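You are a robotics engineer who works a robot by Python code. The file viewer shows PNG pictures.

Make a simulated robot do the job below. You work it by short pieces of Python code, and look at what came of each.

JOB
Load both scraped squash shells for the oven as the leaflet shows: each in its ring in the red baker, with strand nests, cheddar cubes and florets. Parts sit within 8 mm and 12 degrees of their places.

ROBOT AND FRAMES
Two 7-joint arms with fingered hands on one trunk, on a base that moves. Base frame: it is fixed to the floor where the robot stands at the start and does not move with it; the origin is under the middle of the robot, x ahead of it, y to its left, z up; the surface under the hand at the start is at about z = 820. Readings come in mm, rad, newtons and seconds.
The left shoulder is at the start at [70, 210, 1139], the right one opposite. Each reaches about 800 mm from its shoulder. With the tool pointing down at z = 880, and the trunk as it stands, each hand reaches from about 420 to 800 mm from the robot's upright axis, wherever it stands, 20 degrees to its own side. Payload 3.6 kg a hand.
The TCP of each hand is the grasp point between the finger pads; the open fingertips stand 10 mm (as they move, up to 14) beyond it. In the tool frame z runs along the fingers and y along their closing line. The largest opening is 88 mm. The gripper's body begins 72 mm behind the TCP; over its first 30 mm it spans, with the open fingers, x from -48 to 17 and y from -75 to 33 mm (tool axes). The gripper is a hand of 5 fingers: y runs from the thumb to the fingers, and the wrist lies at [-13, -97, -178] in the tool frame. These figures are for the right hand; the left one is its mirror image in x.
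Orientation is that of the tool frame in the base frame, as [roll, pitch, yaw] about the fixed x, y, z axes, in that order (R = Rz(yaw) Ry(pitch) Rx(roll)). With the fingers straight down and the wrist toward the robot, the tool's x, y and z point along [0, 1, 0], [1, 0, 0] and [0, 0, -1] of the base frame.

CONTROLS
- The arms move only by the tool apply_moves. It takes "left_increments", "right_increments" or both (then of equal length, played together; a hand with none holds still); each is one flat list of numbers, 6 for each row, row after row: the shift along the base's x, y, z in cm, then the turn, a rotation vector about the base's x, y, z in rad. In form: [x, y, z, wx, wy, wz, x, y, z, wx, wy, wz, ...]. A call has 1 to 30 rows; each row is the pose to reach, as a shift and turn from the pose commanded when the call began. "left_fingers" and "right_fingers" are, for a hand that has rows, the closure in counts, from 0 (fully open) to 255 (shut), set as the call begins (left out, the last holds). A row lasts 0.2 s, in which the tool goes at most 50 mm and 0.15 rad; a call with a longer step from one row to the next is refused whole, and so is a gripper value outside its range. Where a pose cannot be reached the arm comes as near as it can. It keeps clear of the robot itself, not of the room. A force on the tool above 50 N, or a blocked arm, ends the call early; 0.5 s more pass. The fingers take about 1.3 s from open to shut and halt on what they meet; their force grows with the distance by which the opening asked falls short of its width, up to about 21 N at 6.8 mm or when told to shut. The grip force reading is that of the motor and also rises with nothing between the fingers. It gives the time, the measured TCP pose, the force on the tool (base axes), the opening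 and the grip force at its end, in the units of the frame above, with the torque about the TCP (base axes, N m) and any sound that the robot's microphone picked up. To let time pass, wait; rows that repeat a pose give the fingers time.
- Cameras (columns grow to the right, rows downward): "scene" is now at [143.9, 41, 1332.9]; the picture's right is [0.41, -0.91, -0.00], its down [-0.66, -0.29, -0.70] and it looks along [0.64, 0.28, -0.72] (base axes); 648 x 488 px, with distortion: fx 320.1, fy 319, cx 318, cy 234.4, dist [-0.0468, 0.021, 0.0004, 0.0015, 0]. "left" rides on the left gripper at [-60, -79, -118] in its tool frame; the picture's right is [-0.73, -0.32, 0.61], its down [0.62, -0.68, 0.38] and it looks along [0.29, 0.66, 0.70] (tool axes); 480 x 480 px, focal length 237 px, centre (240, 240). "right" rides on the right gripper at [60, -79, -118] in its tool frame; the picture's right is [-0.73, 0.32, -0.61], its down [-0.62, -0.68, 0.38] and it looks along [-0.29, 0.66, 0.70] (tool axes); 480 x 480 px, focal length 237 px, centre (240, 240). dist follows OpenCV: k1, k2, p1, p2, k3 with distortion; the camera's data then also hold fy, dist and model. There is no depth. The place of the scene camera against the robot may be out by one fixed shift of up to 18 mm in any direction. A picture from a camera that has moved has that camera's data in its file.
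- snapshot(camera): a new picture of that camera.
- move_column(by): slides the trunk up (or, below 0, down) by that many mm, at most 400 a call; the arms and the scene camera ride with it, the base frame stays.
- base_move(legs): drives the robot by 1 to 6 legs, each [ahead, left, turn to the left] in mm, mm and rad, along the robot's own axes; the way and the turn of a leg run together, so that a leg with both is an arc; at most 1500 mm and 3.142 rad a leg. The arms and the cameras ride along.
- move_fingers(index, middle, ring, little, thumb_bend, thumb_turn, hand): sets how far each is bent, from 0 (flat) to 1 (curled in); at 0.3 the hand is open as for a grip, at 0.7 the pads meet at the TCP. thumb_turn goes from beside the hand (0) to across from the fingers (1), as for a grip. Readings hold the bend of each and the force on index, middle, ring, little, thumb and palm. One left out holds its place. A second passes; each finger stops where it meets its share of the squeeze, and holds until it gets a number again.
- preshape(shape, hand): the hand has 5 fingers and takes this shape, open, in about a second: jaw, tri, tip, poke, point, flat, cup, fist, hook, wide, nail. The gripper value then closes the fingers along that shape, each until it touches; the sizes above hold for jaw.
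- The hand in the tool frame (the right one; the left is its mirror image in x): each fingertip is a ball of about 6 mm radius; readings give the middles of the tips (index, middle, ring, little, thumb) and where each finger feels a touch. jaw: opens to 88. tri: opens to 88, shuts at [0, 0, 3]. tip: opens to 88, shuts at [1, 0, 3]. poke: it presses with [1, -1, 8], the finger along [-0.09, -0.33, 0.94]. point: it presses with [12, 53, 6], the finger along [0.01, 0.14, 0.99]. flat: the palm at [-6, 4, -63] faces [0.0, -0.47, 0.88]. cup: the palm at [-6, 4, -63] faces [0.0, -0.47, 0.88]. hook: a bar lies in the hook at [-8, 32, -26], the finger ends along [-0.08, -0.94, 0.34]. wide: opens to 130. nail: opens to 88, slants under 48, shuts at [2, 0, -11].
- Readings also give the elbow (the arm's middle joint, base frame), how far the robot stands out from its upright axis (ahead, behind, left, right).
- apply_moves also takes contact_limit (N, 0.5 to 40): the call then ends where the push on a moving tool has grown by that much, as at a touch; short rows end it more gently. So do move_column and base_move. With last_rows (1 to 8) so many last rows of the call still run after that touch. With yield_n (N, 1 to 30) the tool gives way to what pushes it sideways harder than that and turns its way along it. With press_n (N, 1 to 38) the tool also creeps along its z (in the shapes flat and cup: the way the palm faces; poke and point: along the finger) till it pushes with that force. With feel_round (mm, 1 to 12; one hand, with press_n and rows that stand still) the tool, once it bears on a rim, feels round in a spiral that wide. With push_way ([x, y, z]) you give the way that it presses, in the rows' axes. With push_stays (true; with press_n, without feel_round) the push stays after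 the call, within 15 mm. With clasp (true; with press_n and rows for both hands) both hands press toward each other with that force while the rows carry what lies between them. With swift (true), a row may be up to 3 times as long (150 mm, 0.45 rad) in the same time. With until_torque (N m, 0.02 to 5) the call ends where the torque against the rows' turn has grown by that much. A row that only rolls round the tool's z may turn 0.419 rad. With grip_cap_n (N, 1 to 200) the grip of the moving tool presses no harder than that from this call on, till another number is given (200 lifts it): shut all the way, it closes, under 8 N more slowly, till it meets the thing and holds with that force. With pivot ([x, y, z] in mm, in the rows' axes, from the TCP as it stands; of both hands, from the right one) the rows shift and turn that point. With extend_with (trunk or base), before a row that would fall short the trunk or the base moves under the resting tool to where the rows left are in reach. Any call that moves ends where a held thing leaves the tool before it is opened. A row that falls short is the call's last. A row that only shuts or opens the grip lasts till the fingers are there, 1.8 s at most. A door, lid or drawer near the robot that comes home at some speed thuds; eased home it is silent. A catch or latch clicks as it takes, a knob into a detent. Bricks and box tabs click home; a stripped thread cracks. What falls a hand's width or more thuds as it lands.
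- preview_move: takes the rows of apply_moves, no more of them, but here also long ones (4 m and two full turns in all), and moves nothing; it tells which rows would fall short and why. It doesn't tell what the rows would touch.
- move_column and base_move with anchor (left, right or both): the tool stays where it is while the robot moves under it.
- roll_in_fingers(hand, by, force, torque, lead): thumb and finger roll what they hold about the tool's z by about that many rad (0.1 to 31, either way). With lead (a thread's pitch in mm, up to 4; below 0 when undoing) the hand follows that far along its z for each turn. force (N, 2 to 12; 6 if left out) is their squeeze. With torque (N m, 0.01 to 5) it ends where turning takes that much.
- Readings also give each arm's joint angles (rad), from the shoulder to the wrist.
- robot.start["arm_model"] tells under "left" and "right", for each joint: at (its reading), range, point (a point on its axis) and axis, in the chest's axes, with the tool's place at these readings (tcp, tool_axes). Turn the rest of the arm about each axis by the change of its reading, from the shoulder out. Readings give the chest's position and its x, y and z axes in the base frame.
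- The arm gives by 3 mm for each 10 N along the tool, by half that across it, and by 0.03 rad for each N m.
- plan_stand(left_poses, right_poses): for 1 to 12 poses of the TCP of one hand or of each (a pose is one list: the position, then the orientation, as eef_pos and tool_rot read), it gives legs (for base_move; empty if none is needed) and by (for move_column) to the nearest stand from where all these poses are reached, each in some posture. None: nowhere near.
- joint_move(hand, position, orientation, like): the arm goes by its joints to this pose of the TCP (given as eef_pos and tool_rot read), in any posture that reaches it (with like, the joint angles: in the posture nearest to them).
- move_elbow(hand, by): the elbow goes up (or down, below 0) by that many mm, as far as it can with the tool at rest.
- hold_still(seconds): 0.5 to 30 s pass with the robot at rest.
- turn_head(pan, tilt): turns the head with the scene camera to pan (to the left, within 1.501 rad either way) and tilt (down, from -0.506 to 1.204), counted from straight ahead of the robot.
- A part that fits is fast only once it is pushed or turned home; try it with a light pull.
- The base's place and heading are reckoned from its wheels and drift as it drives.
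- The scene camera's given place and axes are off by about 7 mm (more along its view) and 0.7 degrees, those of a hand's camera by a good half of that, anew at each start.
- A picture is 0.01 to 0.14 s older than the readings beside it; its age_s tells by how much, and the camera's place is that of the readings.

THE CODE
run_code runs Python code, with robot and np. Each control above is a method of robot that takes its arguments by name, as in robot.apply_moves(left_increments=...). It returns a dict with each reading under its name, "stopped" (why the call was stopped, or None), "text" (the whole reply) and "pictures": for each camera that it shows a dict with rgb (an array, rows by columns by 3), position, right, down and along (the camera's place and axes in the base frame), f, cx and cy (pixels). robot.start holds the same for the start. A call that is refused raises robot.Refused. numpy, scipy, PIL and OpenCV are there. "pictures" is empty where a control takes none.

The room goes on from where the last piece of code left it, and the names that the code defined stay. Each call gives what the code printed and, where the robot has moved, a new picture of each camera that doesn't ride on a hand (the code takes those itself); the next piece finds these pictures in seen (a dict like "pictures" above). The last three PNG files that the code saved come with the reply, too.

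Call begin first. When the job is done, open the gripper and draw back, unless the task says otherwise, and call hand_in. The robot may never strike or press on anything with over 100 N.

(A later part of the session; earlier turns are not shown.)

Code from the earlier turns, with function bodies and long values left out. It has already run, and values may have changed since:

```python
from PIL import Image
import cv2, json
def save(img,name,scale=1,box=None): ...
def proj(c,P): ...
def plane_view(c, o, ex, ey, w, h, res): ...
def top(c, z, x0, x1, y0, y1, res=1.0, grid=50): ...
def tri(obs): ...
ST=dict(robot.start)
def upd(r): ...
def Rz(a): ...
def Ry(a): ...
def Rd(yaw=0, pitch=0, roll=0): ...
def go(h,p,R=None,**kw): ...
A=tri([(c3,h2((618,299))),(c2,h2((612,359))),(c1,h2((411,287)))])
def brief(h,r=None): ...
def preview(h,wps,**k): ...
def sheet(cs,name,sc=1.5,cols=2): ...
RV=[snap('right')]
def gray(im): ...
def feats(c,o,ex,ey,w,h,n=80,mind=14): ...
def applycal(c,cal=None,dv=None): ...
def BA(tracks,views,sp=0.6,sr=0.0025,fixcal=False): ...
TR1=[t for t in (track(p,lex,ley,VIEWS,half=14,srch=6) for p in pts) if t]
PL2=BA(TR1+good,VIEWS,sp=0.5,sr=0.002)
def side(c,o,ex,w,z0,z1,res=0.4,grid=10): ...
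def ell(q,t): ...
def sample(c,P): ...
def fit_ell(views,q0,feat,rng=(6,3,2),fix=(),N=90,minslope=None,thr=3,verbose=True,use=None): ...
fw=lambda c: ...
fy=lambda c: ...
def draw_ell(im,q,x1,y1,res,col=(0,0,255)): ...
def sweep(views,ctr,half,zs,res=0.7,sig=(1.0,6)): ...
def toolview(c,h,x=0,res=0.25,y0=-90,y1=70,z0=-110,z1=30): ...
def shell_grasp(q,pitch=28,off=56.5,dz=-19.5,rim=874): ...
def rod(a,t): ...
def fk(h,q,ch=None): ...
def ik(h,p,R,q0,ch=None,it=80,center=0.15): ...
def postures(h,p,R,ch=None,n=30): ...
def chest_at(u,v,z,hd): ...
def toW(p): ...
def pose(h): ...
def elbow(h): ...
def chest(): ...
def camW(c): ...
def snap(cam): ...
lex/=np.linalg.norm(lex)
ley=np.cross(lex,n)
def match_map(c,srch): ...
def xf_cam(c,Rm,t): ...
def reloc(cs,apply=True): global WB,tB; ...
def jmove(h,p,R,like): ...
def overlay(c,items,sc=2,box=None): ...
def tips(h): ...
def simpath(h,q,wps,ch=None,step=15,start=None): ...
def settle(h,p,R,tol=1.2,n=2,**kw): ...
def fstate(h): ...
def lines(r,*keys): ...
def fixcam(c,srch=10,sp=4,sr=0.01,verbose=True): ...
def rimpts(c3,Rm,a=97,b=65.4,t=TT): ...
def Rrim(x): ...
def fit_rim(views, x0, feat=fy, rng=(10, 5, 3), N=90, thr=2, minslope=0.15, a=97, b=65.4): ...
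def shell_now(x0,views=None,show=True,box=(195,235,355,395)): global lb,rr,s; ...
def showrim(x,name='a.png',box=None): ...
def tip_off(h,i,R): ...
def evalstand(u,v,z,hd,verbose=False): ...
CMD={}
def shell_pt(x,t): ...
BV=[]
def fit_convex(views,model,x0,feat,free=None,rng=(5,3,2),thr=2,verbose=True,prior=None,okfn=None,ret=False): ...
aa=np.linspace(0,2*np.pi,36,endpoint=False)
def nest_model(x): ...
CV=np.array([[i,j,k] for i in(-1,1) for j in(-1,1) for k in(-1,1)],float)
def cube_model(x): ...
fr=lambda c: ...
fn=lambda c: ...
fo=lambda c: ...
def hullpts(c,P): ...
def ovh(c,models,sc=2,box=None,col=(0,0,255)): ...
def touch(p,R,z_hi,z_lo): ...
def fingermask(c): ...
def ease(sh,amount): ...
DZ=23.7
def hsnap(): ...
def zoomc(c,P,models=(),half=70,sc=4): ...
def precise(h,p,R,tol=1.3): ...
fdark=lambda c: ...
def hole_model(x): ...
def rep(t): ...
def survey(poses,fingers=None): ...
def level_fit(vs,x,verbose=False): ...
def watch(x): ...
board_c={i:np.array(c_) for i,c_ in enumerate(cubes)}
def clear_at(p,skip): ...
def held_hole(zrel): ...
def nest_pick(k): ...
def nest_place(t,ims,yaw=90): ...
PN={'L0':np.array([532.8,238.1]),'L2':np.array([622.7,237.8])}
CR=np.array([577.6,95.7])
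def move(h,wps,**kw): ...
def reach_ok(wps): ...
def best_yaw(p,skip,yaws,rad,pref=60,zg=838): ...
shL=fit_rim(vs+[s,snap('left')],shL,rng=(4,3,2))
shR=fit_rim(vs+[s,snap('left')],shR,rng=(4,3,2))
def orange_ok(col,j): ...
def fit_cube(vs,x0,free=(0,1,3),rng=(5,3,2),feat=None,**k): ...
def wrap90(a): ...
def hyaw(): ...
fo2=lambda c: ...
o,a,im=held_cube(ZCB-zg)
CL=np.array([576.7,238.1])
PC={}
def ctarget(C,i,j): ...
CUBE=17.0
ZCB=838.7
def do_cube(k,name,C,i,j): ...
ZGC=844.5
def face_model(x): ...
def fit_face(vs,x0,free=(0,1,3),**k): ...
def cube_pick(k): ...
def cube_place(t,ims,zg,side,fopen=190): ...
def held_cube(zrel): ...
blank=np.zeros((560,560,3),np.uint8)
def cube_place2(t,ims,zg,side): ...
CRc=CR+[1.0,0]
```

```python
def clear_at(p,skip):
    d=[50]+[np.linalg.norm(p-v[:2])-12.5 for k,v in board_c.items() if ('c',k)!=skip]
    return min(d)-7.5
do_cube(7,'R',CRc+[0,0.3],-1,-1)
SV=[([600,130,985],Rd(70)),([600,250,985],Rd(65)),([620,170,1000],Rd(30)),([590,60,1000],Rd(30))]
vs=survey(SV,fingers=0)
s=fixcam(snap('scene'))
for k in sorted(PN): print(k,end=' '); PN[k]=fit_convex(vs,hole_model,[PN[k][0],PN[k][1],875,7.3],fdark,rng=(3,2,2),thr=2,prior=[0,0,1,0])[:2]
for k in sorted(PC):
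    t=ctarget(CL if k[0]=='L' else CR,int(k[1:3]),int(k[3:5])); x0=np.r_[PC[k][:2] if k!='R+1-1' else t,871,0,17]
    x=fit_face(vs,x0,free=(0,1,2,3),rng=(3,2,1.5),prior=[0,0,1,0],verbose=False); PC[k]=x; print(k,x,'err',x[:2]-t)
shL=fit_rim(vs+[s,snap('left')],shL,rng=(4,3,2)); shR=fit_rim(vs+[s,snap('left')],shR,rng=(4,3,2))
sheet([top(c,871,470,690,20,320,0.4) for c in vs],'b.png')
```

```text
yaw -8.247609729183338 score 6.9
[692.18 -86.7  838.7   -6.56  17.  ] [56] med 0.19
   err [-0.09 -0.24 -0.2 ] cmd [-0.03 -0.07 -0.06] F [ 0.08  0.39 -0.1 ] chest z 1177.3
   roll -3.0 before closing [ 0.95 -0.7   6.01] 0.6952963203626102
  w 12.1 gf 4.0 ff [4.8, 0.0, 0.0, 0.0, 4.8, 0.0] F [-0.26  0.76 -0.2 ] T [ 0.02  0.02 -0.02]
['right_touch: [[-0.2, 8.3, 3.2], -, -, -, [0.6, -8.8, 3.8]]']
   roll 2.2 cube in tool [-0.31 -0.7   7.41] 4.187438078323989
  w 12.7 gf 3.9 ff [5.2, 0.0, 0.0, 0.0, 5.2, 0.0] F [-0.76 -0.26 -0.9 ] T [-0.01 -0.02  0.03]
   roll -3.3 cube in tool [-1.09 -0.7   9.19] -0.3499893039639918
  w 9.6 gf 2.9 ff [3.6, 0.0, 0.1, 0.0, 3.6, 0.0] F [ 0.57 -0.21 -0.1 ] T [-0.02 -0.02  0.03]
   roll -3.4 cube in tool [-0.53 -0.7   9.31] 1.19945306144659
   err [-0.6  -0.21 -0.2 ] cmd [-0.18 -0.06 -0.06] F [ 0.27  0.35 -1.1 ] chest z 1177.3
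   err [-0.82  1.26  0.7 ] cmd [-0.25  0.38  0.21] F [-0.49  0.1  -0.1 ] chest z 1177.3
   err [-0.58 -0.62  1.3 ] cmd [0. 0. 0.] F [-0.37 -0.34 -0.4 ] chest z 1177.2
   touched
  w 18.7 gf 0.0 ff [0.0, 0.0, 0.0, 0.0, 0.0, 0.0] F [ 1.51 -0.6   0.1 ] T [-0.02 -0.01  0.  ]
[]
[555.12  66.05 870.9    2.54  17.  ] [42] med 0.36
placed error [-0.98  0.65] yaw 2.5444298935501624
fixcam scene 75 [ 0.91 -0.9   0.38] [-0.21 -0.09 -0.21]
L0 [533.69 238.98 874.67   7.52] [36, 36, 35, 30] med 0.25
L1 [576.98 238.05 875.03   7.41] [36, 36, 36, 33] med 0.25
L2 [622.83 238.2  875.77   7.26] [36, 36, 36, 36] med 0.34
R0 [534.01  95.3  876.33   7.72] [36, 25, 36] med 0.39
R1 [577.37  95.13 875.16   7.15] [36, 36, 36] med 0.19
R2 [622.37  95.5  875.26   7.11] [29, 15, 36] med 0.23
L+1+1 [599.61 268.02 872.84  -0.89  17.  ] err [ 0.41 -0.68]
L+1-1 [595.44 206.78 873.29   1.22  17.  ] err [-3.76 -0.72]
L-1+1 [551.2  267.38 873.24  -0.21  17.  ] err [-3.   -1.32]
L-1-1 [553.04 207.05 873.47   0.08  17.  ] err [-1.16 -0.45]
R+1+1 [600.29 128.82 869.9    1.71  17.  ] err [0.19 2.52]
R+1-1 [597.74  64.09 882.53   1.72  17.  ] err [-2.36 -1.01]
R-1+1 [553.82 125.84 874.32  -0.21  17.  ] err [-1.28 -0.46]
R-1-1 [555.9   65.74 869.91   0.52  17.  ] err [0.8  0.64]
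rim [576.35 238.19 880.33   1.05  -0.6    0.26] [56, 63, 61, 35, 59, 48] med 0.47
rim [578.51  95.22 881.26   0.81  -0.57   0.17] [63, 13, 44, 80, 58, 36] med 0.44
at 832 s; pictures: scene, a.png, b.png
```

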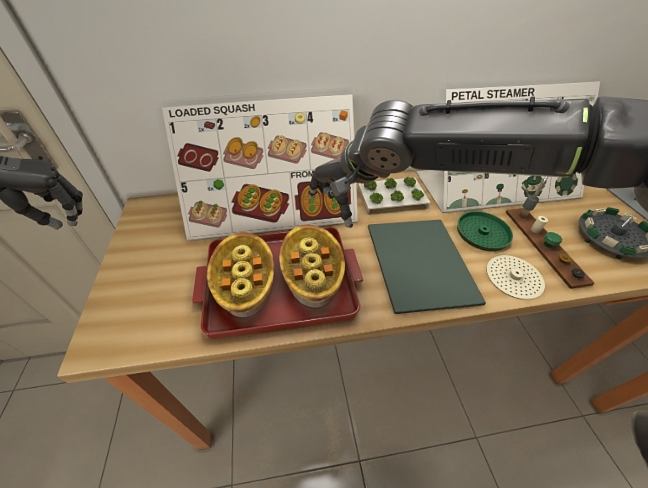

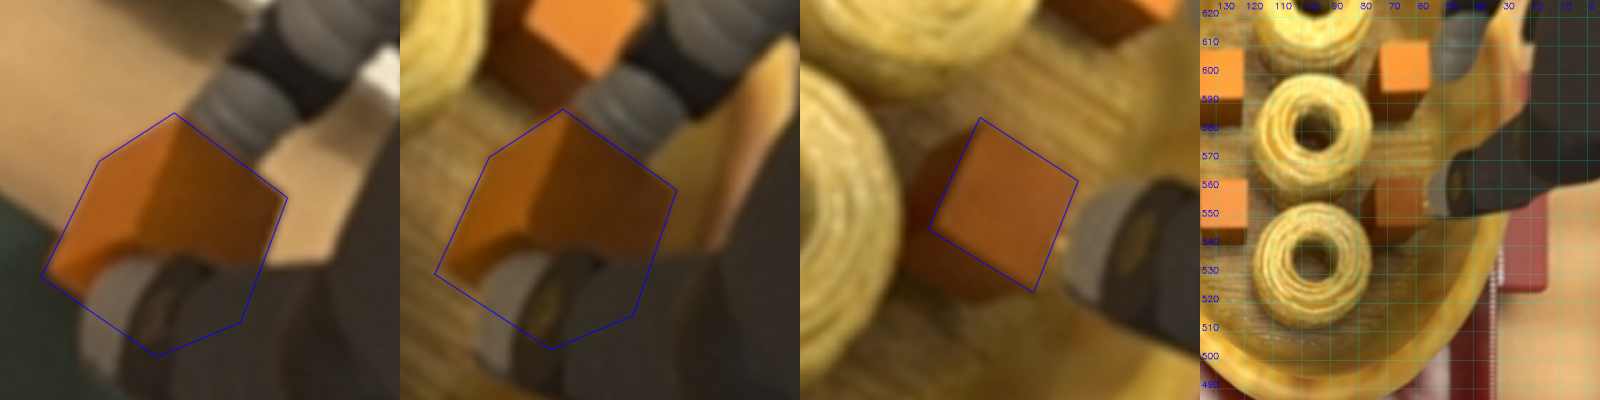

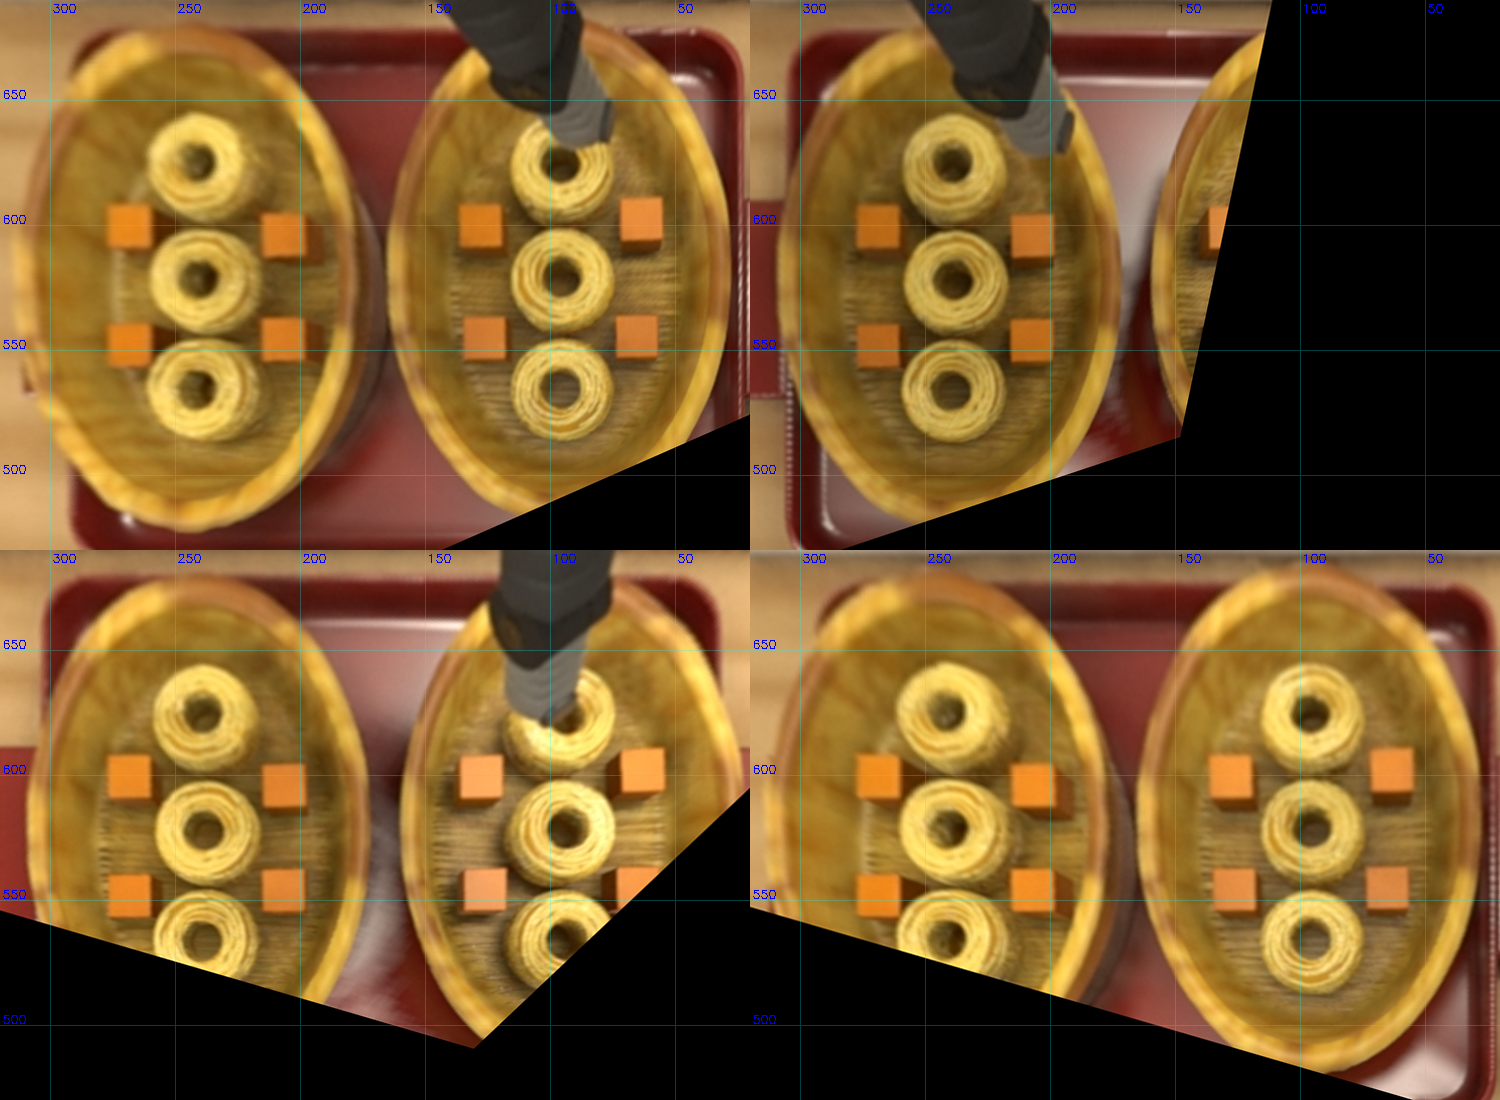

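```python
FV=survey([([660,-130,960],Rd(20)),([700,-200,950],Rd(35)),([690,-120,930],Rd(5,15)),([680,-190,900],Rd(25,25))])
sheet([zoomc(c,[790,-140,860],half=120,sc=3) for c in FV],'a.png')
sheet([top(c,865,720,880,-240,-40,0.3,grid=20) for c in FV],'b.png')
```

```text
at 839 s; pictures: scene, a.png, b.png
```

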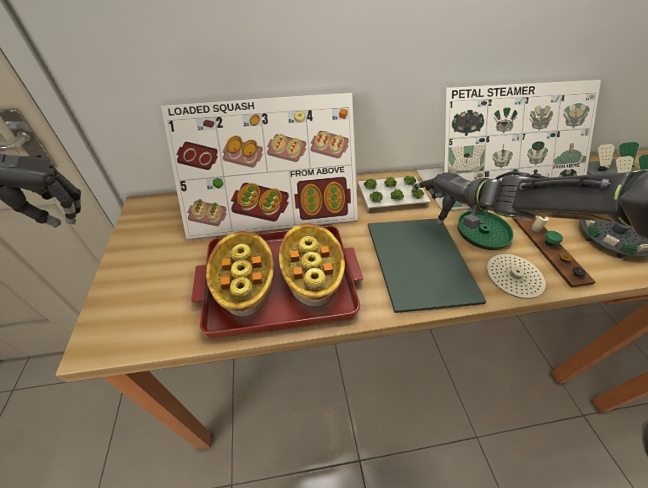

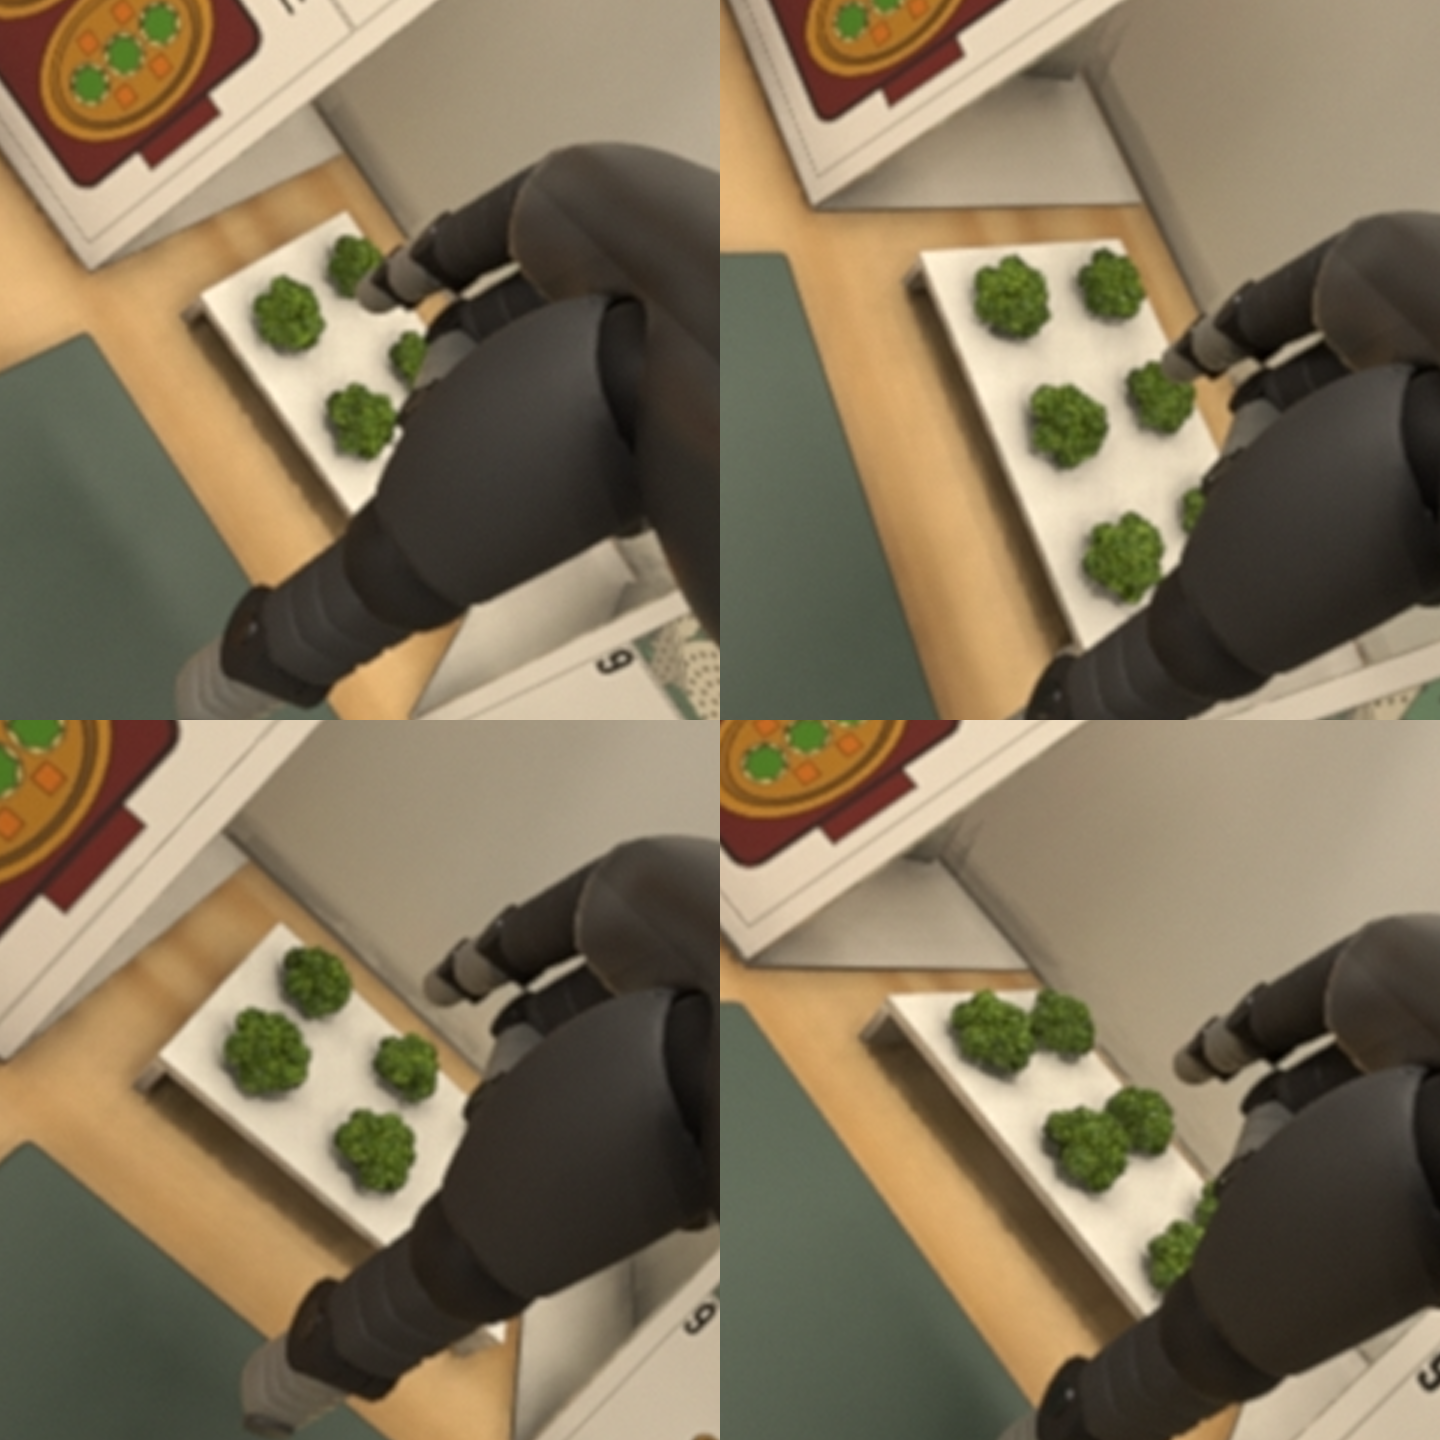

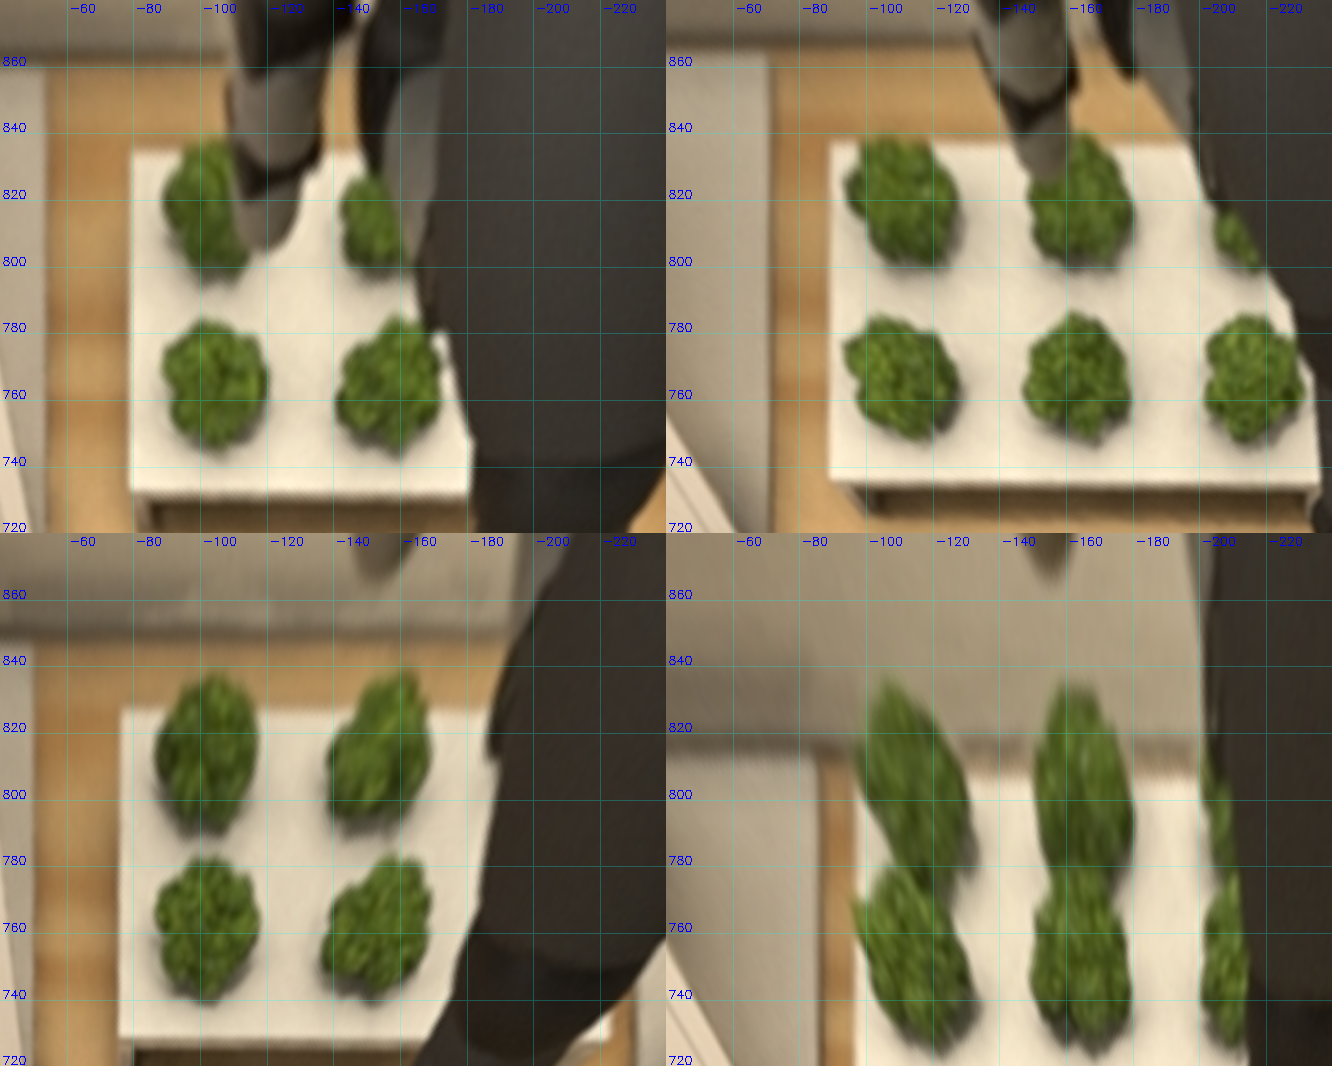

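```python
def tri_top(cs,pts,z): return tri([(c,proj(c,[p[0],p[1],z])[0]) for c,p in zip(cs,pts)])
print(tri_top(FV[:3],[(732.5,-79),(736.5,-89),(728,-76)],865)); print(tri_top(FV[:3],[(834.5,-79.5),(837.5,-89),(828,-76.5)],865))
def head_model(x):
    cx,cy,cz,R,Hh=x[:5]; P=[]
    for ph in np.radians([-75,-55,-35,-15,0,15,35,55,75]): P.append(np.c_[R*np.cos(ph)*np.cos(aa),R*np.cos(ph)*np.sin(aa),0*aa+Hh*np.sin(ph)])
    return np.vstack(P)+[cx,cy,cz]
fg=lambda c:-c[:,2]*0.5-c[:,0]*0.25
def green_ok(col,j):
    i=np.arange(len(j)); a=col[i,np.maximum(j-8,0)]; b=col[i,np.minimum(j+8,col.shape[1]-1)]
    return (a[:,1]>a[:,0]*1.02)&(b[:,0]>110)
FVs=FV+RV[4:8]
for c in RV[4:8]: c.pop('mask',None)
florets=[fit_convex(FVs,head_model,[u,v,856,16,12],fg,rng=(7,5,4),okfn=green_ok) for u,v in [(771,-105),(771,-158),(771,-212),(824,-105),(824,-158),(824,-212)]]
sheet([zoomc(c,[790,-140,860],[head_model(x) for x in florets],half=120,sc=3) for c in FV],'a.png')
```

```text
(array([751.58, -76.38, 841.21]), [array([ 0.1, -0.1]), array([-0.5,  0.4]), array([ 0.2, -0.6])])
(array([862.64, -77.13, 843.27]), [array([ 0.1, -0.1]), array([-0.1,  0.1]), array([-0.,  0.])])
[ 778.16 -104.66  849.91   16.81   12.81] [35, 13, 23, 7, 8, 37, 39] med 0.49
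[ 777.74 -160.37  848.94   17.24    9.43] [31, 11, 31, 34] med 0.69
[ 722.14 -215.72  909.36   12.24   11.68] [33] med 0.71
[ 834.85 -104.95  849.49   16.65   13.03] [5, 31, 18, 27, 40, 42, 37] med 0.58
[ 834.87 -160.98  848.79   16.23   14.21] [4, 38, 39, 33] med 0.66
[ 929.06 -217.89  766.05   21.94   17.85] [25] med 0.82
at 839 s; pictures: a.png
```

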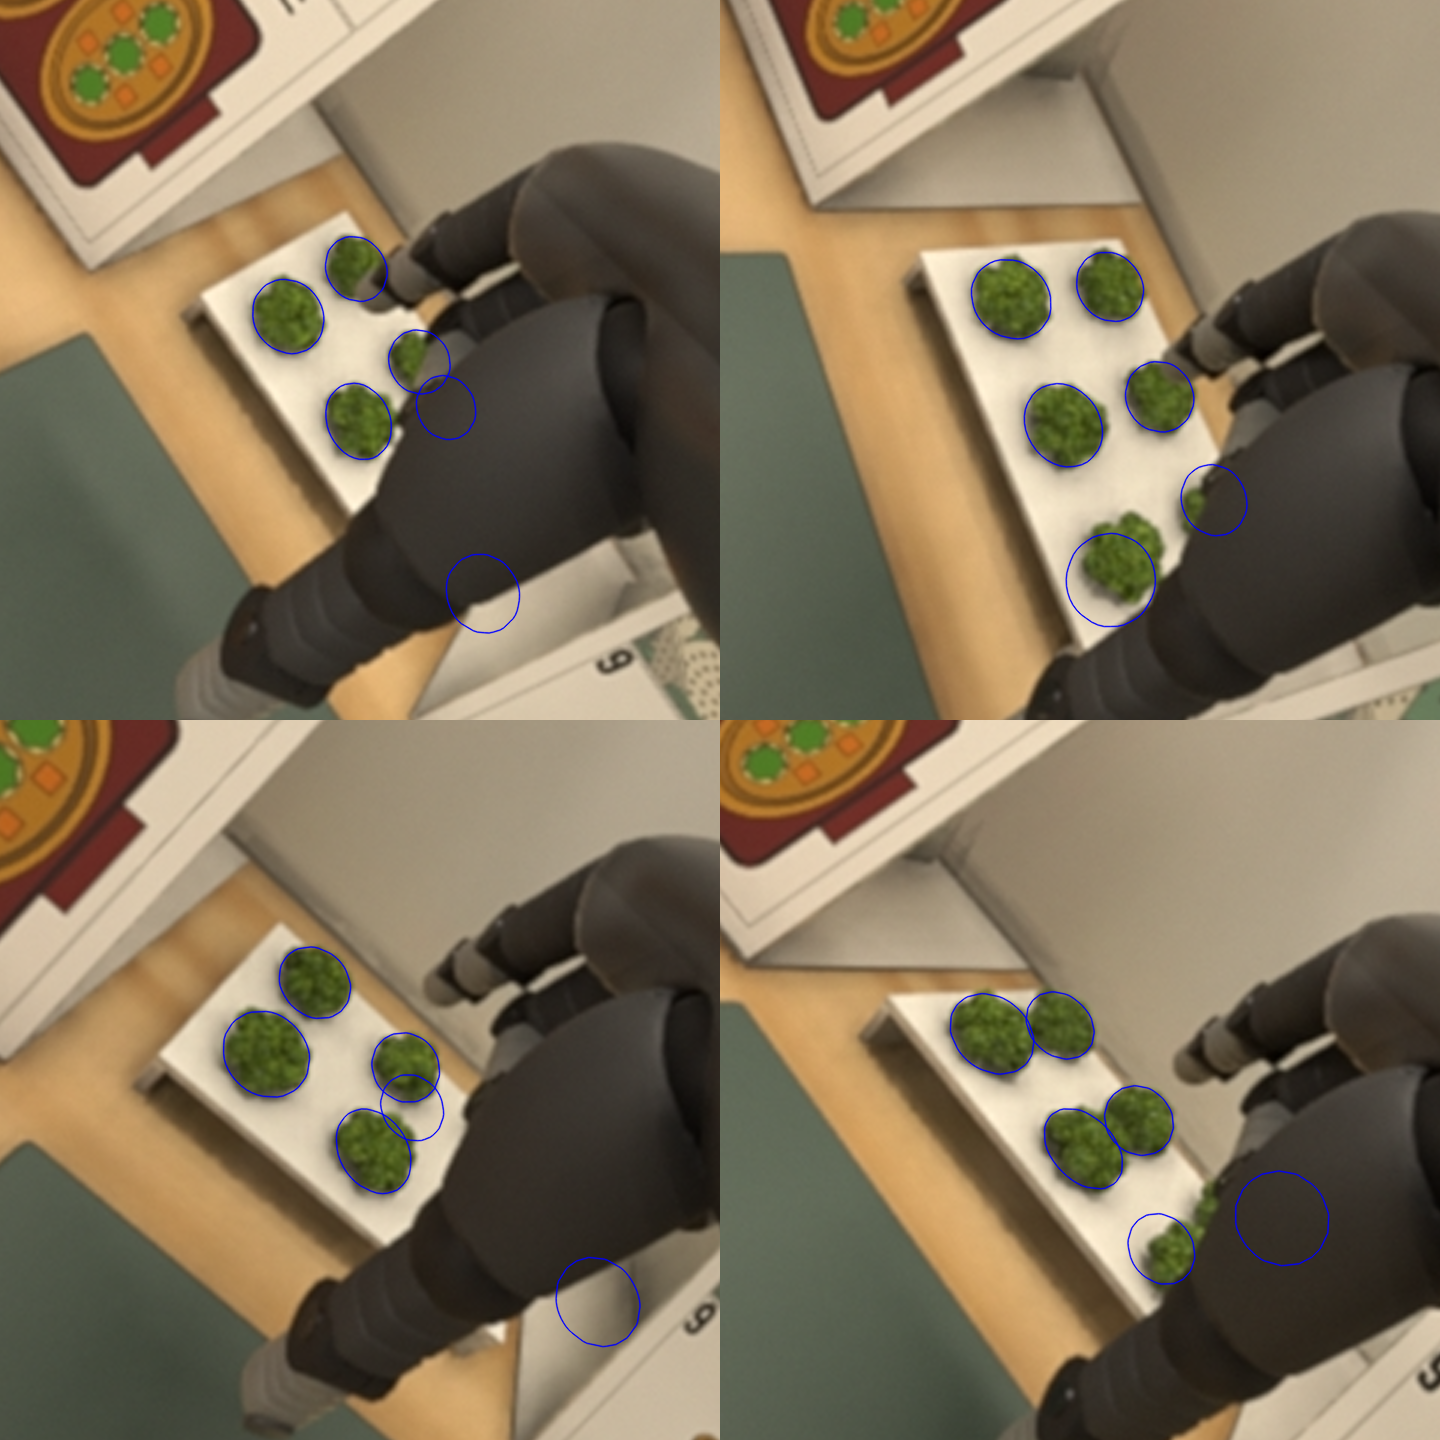

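```python
go('right',[640,-40,960],Rd(10),verbose=False)
LVv=survey([([675,-10,925],Rd(5)),([685,0,915],Rd(-5))])
c=LVv[1]
o=lo_=PL2[:len(TR1)].mean(0)
def leafpt(v,z):
    a=(z-o[2])/ley[2]; p=o+a*ley; return p+lex*(v-p[1])/lex[1]
A=plane_view(c,leafpt(115,940),lex,ley,1500,1100,0.1); save(A,'a.png')
print(ST['right_joint angles'])
```

```text
!! off target by [ 26.79 -98.1  -37.5 ]
  !! right hand out of reach, approached as far as the arm can: row 2 (row 2: joint 3 at its end (1 is at the shoulder); short by 8.0 mm and 0.035 rad)
Traceback (most recent call last):
  File "code98", line 2, in <module>
    go('right',[640,-40,960],Rd(10),verbose=False)
    ~~^^^^^^^^^^^^^^^^^^^^^^^^^^^^^^^^^^^^^^^^^^^^
  File "code4", line 46, in go
    def go(h,p,R=None,**kw): return move(h,[(p,R)],**kw)
                                    ~~~~^^^^^^^^^^^^^^^^
  File "code87", line 5, in move
    if 'out of reach' in r['text']: CMD.pop(h,None); raise Exception('out of reach')
                                                     ^^^^^^^^^^^^^^^^^^^^^^^^^^^^^^^
Exception: out of reach
at 840 s; pictures: scene
```

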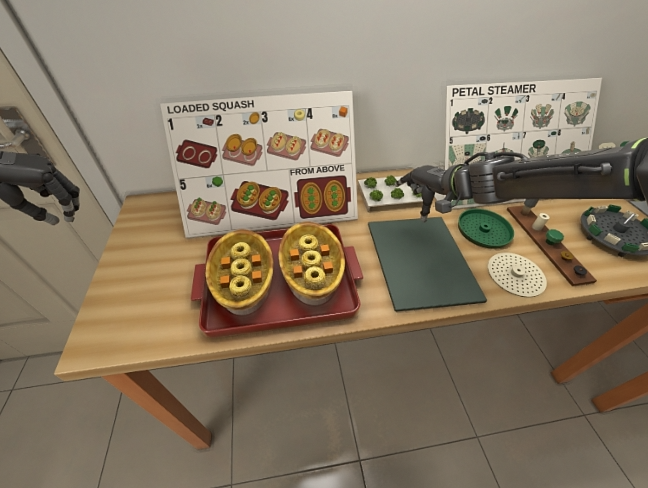

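```python
brief('right'); print(ST['right_joint angles'],elbow('right'))
p,R=pose('right'); preview('right',[(p+[-60,0,90],None)])
```

```text
right pos [ 666.8 -138.1  922.5] yaw 19.7 z [ 0.27  0.11 -0.96] F [-0.8 -0.  -0.4] w 87.7 gf 0.1 stopped None
[1.963, 0.841, -2.58, 1.442, 0.461, 0.038, 1.524] [ 293.58 -247.4  1229.4 ]
right hand would fall short: row 1, 2 (row 1: joint 3 at its end (1 is at the shoulder); short by 54.0 mm and 0.0 rad; another posture of the arm reaches the last pose; with extend_with the robot looks for a place from which the rows are in reach)
at 840 s; pictures: scene
```

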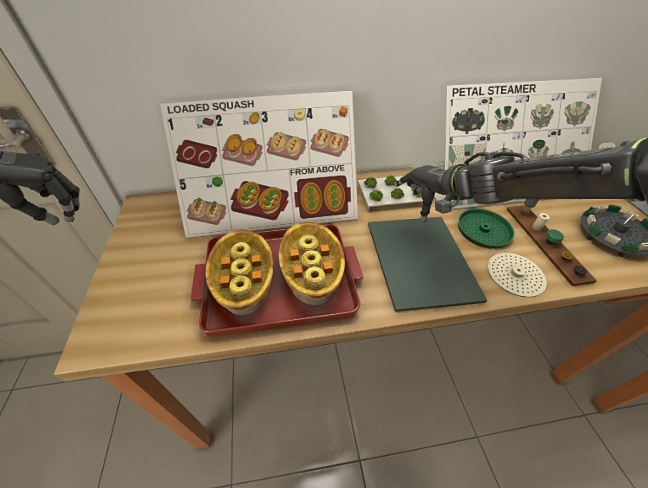

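```python
upd(robot.move_column(by=90)); brief('right')
upd(robot.move_elbow(hand='right',by=-80)); brief('right'); print(ST['right_joint angles'],elbow('right')); CMD.clear()
P_,R_=np.array([610,-100,1070.]),Rd(20)
q,e,mg,pts=ik('right',P_,R_,[1.83,1.0,-1.87,1.6,1.5,-0.9,0.4],it=40,center=0.03); print(q,e,mg)
if e<1: jmove('right',P_,R_,q)
upd(robot.move_column(by=-90)); brief('right'); brief('left'); CMD.clear(); print(chest()[0])
```

```text
right pos [ 666.1 -139.4 1010.7] yaw 19.8 z [ 0.26  0.11 -0.96] F [-0.3 -0.4 -0.4] w 87.7 gf 0.0 stopped None
right pos [ 665.9 -139.1 1010.7] yaw 19.8 z [ 0.26  0.11 -0.96] F [ 0.5  0.4 -1.1] w 87.7 gf 0.0 stopped None
[1.913, 0.897, -2.457, 1.442, -1.004, 0.073, 2.915] [ 286.76 -260.43 1303.3 ]
[ 1.71  1.03 -1.79  1.64  1.45 -0.85  0.31] 3.258935468486259e-13 0.5652037068002449
right pos [ 610.3  -98.9 1071.9] yaw 19.8 z [-0. -0. -1.] F [ 0.1 -0.7 -0.3] w 87.7 gf 0.1 stopped None
[1.737, 1.044, -1.812, 1.66, 1.449, -0.843, 0.325] [ 262.05 -282.11 1275.6 ]
right pos [609.4 -99.1 980. ] yaw 19.8 z [-0. -0. -1.] F [ 0.4 -0.3  0.6] w 87.7 gf 0.1 stopped None
left pos [ 558.9  469.3 1061.5] yaw -70.3 z [ 0.03 -0.08 -1.  ] F [ 0.2 -1.1 -0.2] w 7.1 gf 0.1 stopped None
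[  24.6   184.76 1166.4 ]
at 848 s; pictures: scene
```

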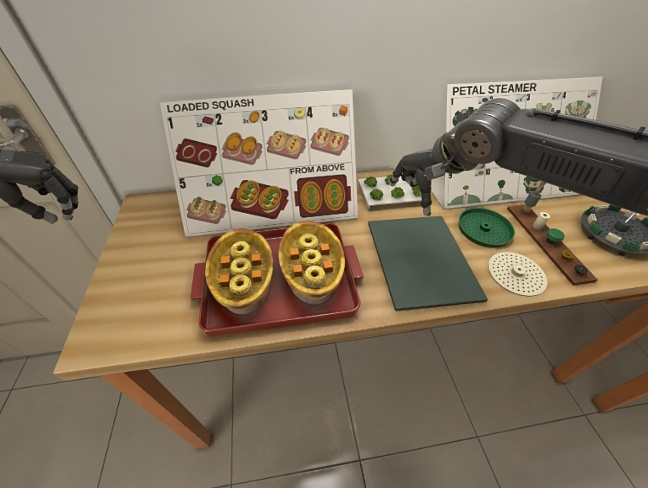

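```python
poses=[('L0',[532,238,890],65),('L2',[622,238,890],65),('R0',[532,96,890],65),('R0up',[532,96,940],65),('f00',[778,-105,855],10),('f10',[834.5,-105,855],10),('f02',[778,-217,855],0),('f12',[834.5,-217,855],-3),('f12up',[834.5,-217,915],-3)]
for st in [(140,120,1150,0),(120,100,1150,0),(120,100,1150,10),(100,80,1150,10),(140,140,1150,10),(140,80,1150,0),(100,60,1150,15)]: evalstand(*st)
# petal leaflet corner
print(tri([(FV[0],((408/3+np.clip(proj(FV[0],[790,-140,860])[0].astype(int),120,360)[0]-120),(718/3+np.clip(proj(FV[0],[790,-140,860])[0].astype(int),120,360)[1]-120))),(RV[5],((1085-720)/1.5,545/1.5)),(BV[1],(578/2,672/2)),(BV[2],((1427-960)/2,740/2))]))
s=fixcam(snap('scene'))
lean=lambda z: 729+(z-826)*0.575
sheet([plane_view(c,leafpt(-180,1100),lex,ley,500,700,0.5) for c in (s,)],'a.png',cols=1)
```

```text
(140, 120, 1150, 0) min 0.27 [0.58 0.62 0.3  0.27 0.68 0.71 0.71 0.71 0.61]
(120, 100, 1150, 0) min 0.37 [0.59 0.54 0.4  0.37 0.68 0.71 0.7  0.71 0.6 ]
(120, 100, 1150, 10) min 0.22 [0.54 0.67 0.25 0.22 0.67 0.71 0.71 0.72 0.6 ]
(100, 80, 1150, 10) min 0.32 [0.6  0.67 0.35 0.32 0.67 0.71 0.7  0.71 0.6 ]
(140, 140, 1150, 10) min 0.10 [0.37 0.66 0.14 0.1  0.69 0.73 0.74 0.75 0.62]
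(140, 80, 1150, 0) min 0.32 [0.52 0.49 0.36 0.32 0.64 0.69 0.67 0.69 0.58]
(100, 60, 1150, 15) min 0.27 [0.57 0.67 0.31 0.27 0.64 0.7  0.68 0.7  0.58]
(array([ 728.2 , -277.61,  821.79]), [array([1.6, 1. ]), array([ 1.2, -0.1]), array([-1.1,  1.9]), array([-1.1, -4. ])])
fixcam scene 82 [ 1.27 -2.62  0.13] [-0.16 -0.09 -0.09]
Traceback (most recent call last):
  File "code101", line 8, in <module>
    sheet([plane_view(c,leafpt(-180,1100),lex,ley,500,700,0.5) for c in (s,)],'a.png',cols=1)
                        ^^^^^^
NameError: name 'leafpt' is not defined
at 848 s; pictures: none, as the robot has not moved
```

```python
go('right',[560,-40,1000],Rd(25),verbose=False); go('left',[480,520,1070],Rd(-70,5),step=25,verbose=False)
upd(robot.base_move(legs=[[95,-84,0]])); print(ST['stopped'],chest()[0]); CMD.clear()
upd(robot.turn_head(pan=-0.1,tilt=0.85))
s=snap('scene'); reloc([s]); CMD.clear()
vs=[]
for p,R in [([650,-100,990],Rd(30)),([620,20,1000],Rd(50)),([680,0,930],Rd(5)),([690,-10,920],Rd(-8))]:
    go('right',p,R,hold=2,verbose=False); vs.append(hsnap())
reloc(vs); CMD.clear()
for c in vs: fixcam(c,sp=1,sr=0.002)
o=PL2[:len(TR1)].mean(0)
def leafpt(v,z):
    a=(z-o[2])/ley[2]; p=o+a*ley; return p+lex*(v-p[1])/lex[1]
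save(plane_view(vs[3],leafpt(115,940),lex,ley,1500,1150,0.1),'a.png')
print(ST['right_joint angles'])
```

```text
None [ 119.24   97.95 1167.2 ]
reloc [ 1.31 -3.32  0.23] [81] med 0.07
reloc [-0.04 -0.01 -0.01] [80] med 0.06
reloc [-2.88  4.97 -0.48] [43, 57, 17, 15] med 0.24
reloc [-0.05  0.01 -0.  ] [44, 55, 19, 15] med 0.25
fixcam right 44 [ 0.98 -0.32  0.29] [-0.02  0.05  0.22]
fixcam right 55 [ 1.4  -0.44  0.34] [-0.05 -0.03  0.14]
fixcam right 19 [ 0.13 -0.15 -0.33] [-0.05  0.03  0.13]
fixcam right 15 [ 0.37 -0.3   0.24] [-0.2   0.    0.18]
[1.573, 0.567, -1.796, 1.77, 0.86, -1.251, 1.52]
at 861 s; pictures: scene, a.png
```

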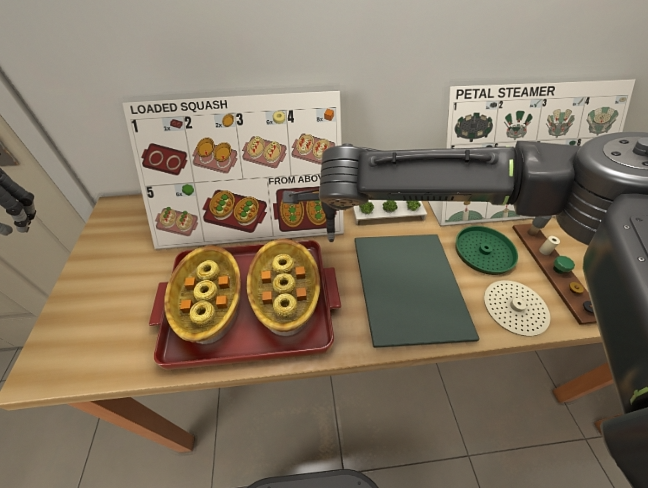

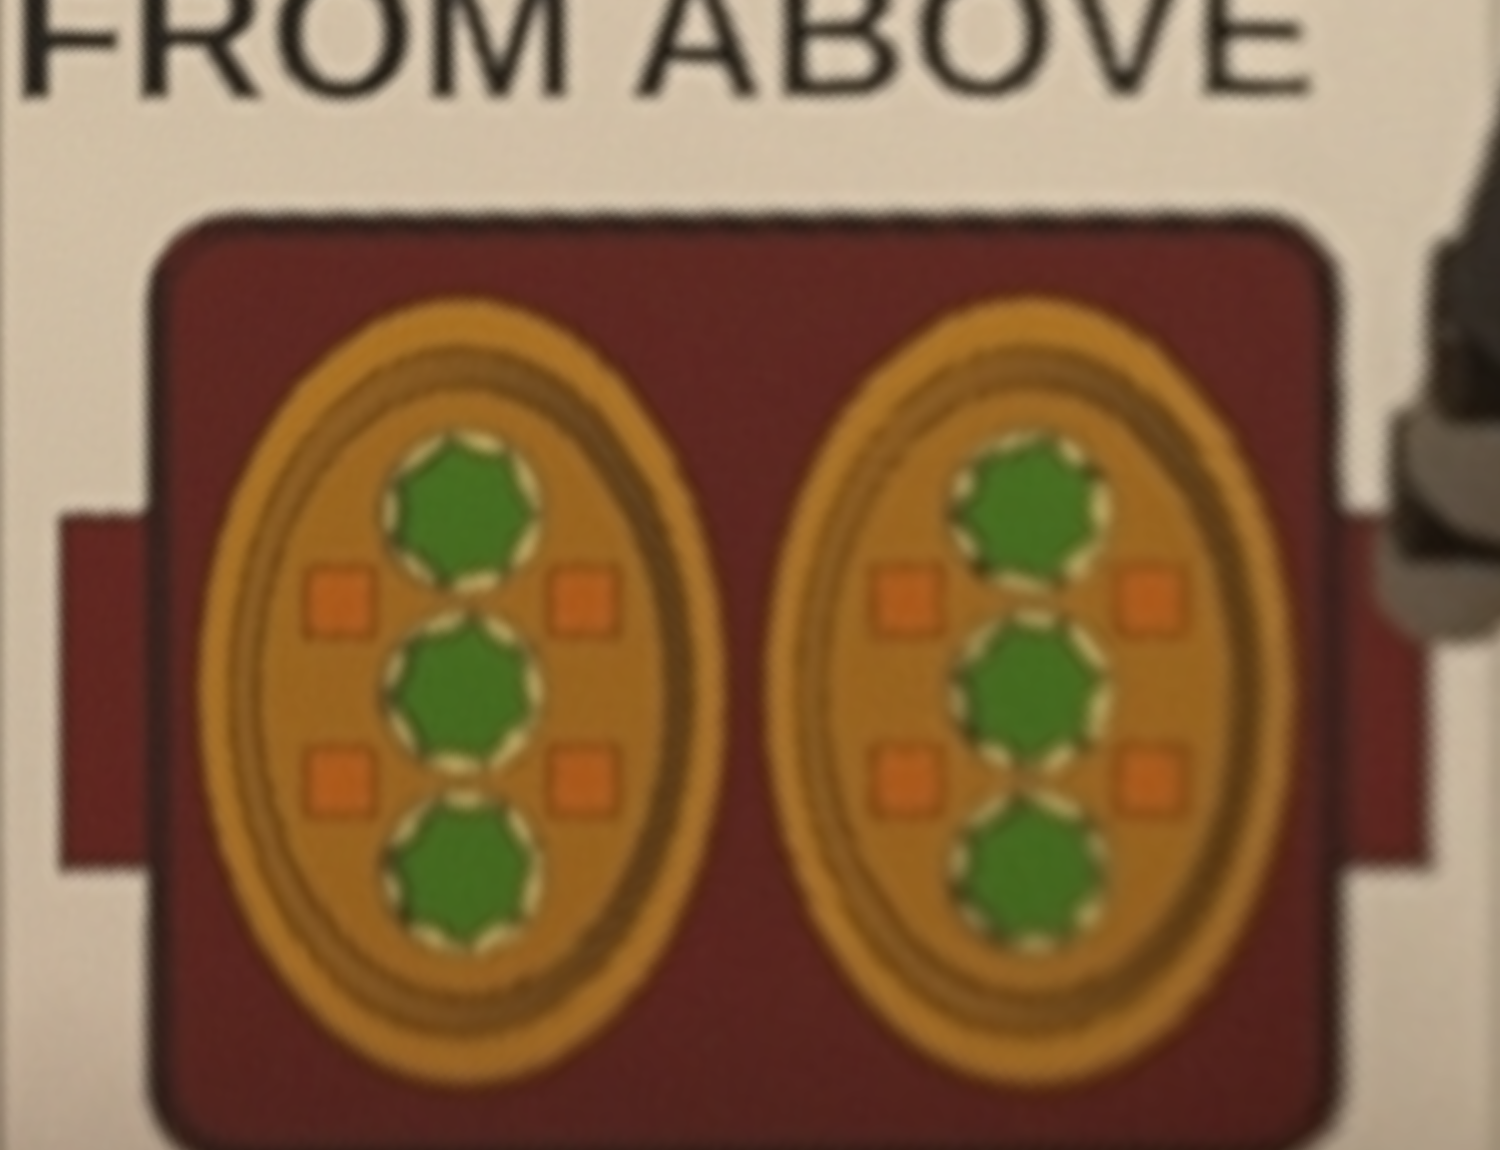

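```python
import inspect
print(PN); print(florets)
print(pose('right'))
```

```text
{'L0': array([533.69, 238.98]), 'L2': array([622.83, 238.2 ]), 'L1': array([576.98, 238.05]), 'R2': array([622.37,  95.5 ]), 'R0': array([534.01,  95.3 ]), 'R1': array([577.37,  95.13])}
[array([ 778.16, -104.66,  849.91,   16.81,   12.81]), array([ 777.74, -160.37,  848.94,   17.24,    9.43]), array([ 722.14, -215.72,  909.36,   12.24,   11.68]), array([ 834.85, -104.95,  849.49,   16.65,   13.03]), array([ 834.87, -160.98,  848.79,   16.23,   14.21]), array([ 929.06, -217.89,  766.05,   21.94,   17.85])]
(array([686.21,  -6.34, 920.3 ]), array([[ 0.15,  0.99,  0.  ],
       [ 0.99, -0.15, -0.  ],
       [-0.  ,  0.  , -1.  ]]))
at 861 s; pictures: none, as the robot has not moved
```

```python
r=go('right',[650,-40,960],Rd(0),step=25,hold=1,verbose=False)
r=go('right',[720,-150,960],Rd(15),step=25,hold=2,verbose=False)
c=hsnap(); s=snap('scene')
sheet([c],'a.png',sc=2,cols=1)
save(top(c,850,740,880,-270,-60,0.2,grid=20),'b.png')
```

```text
(views, model, x0, feat, free=None, rng=(5, 3, 2), thr=2, verbose=True, prior=None, okfn=None, ret=False)
at 864 s; pictures: scene, a.png, b.png
```

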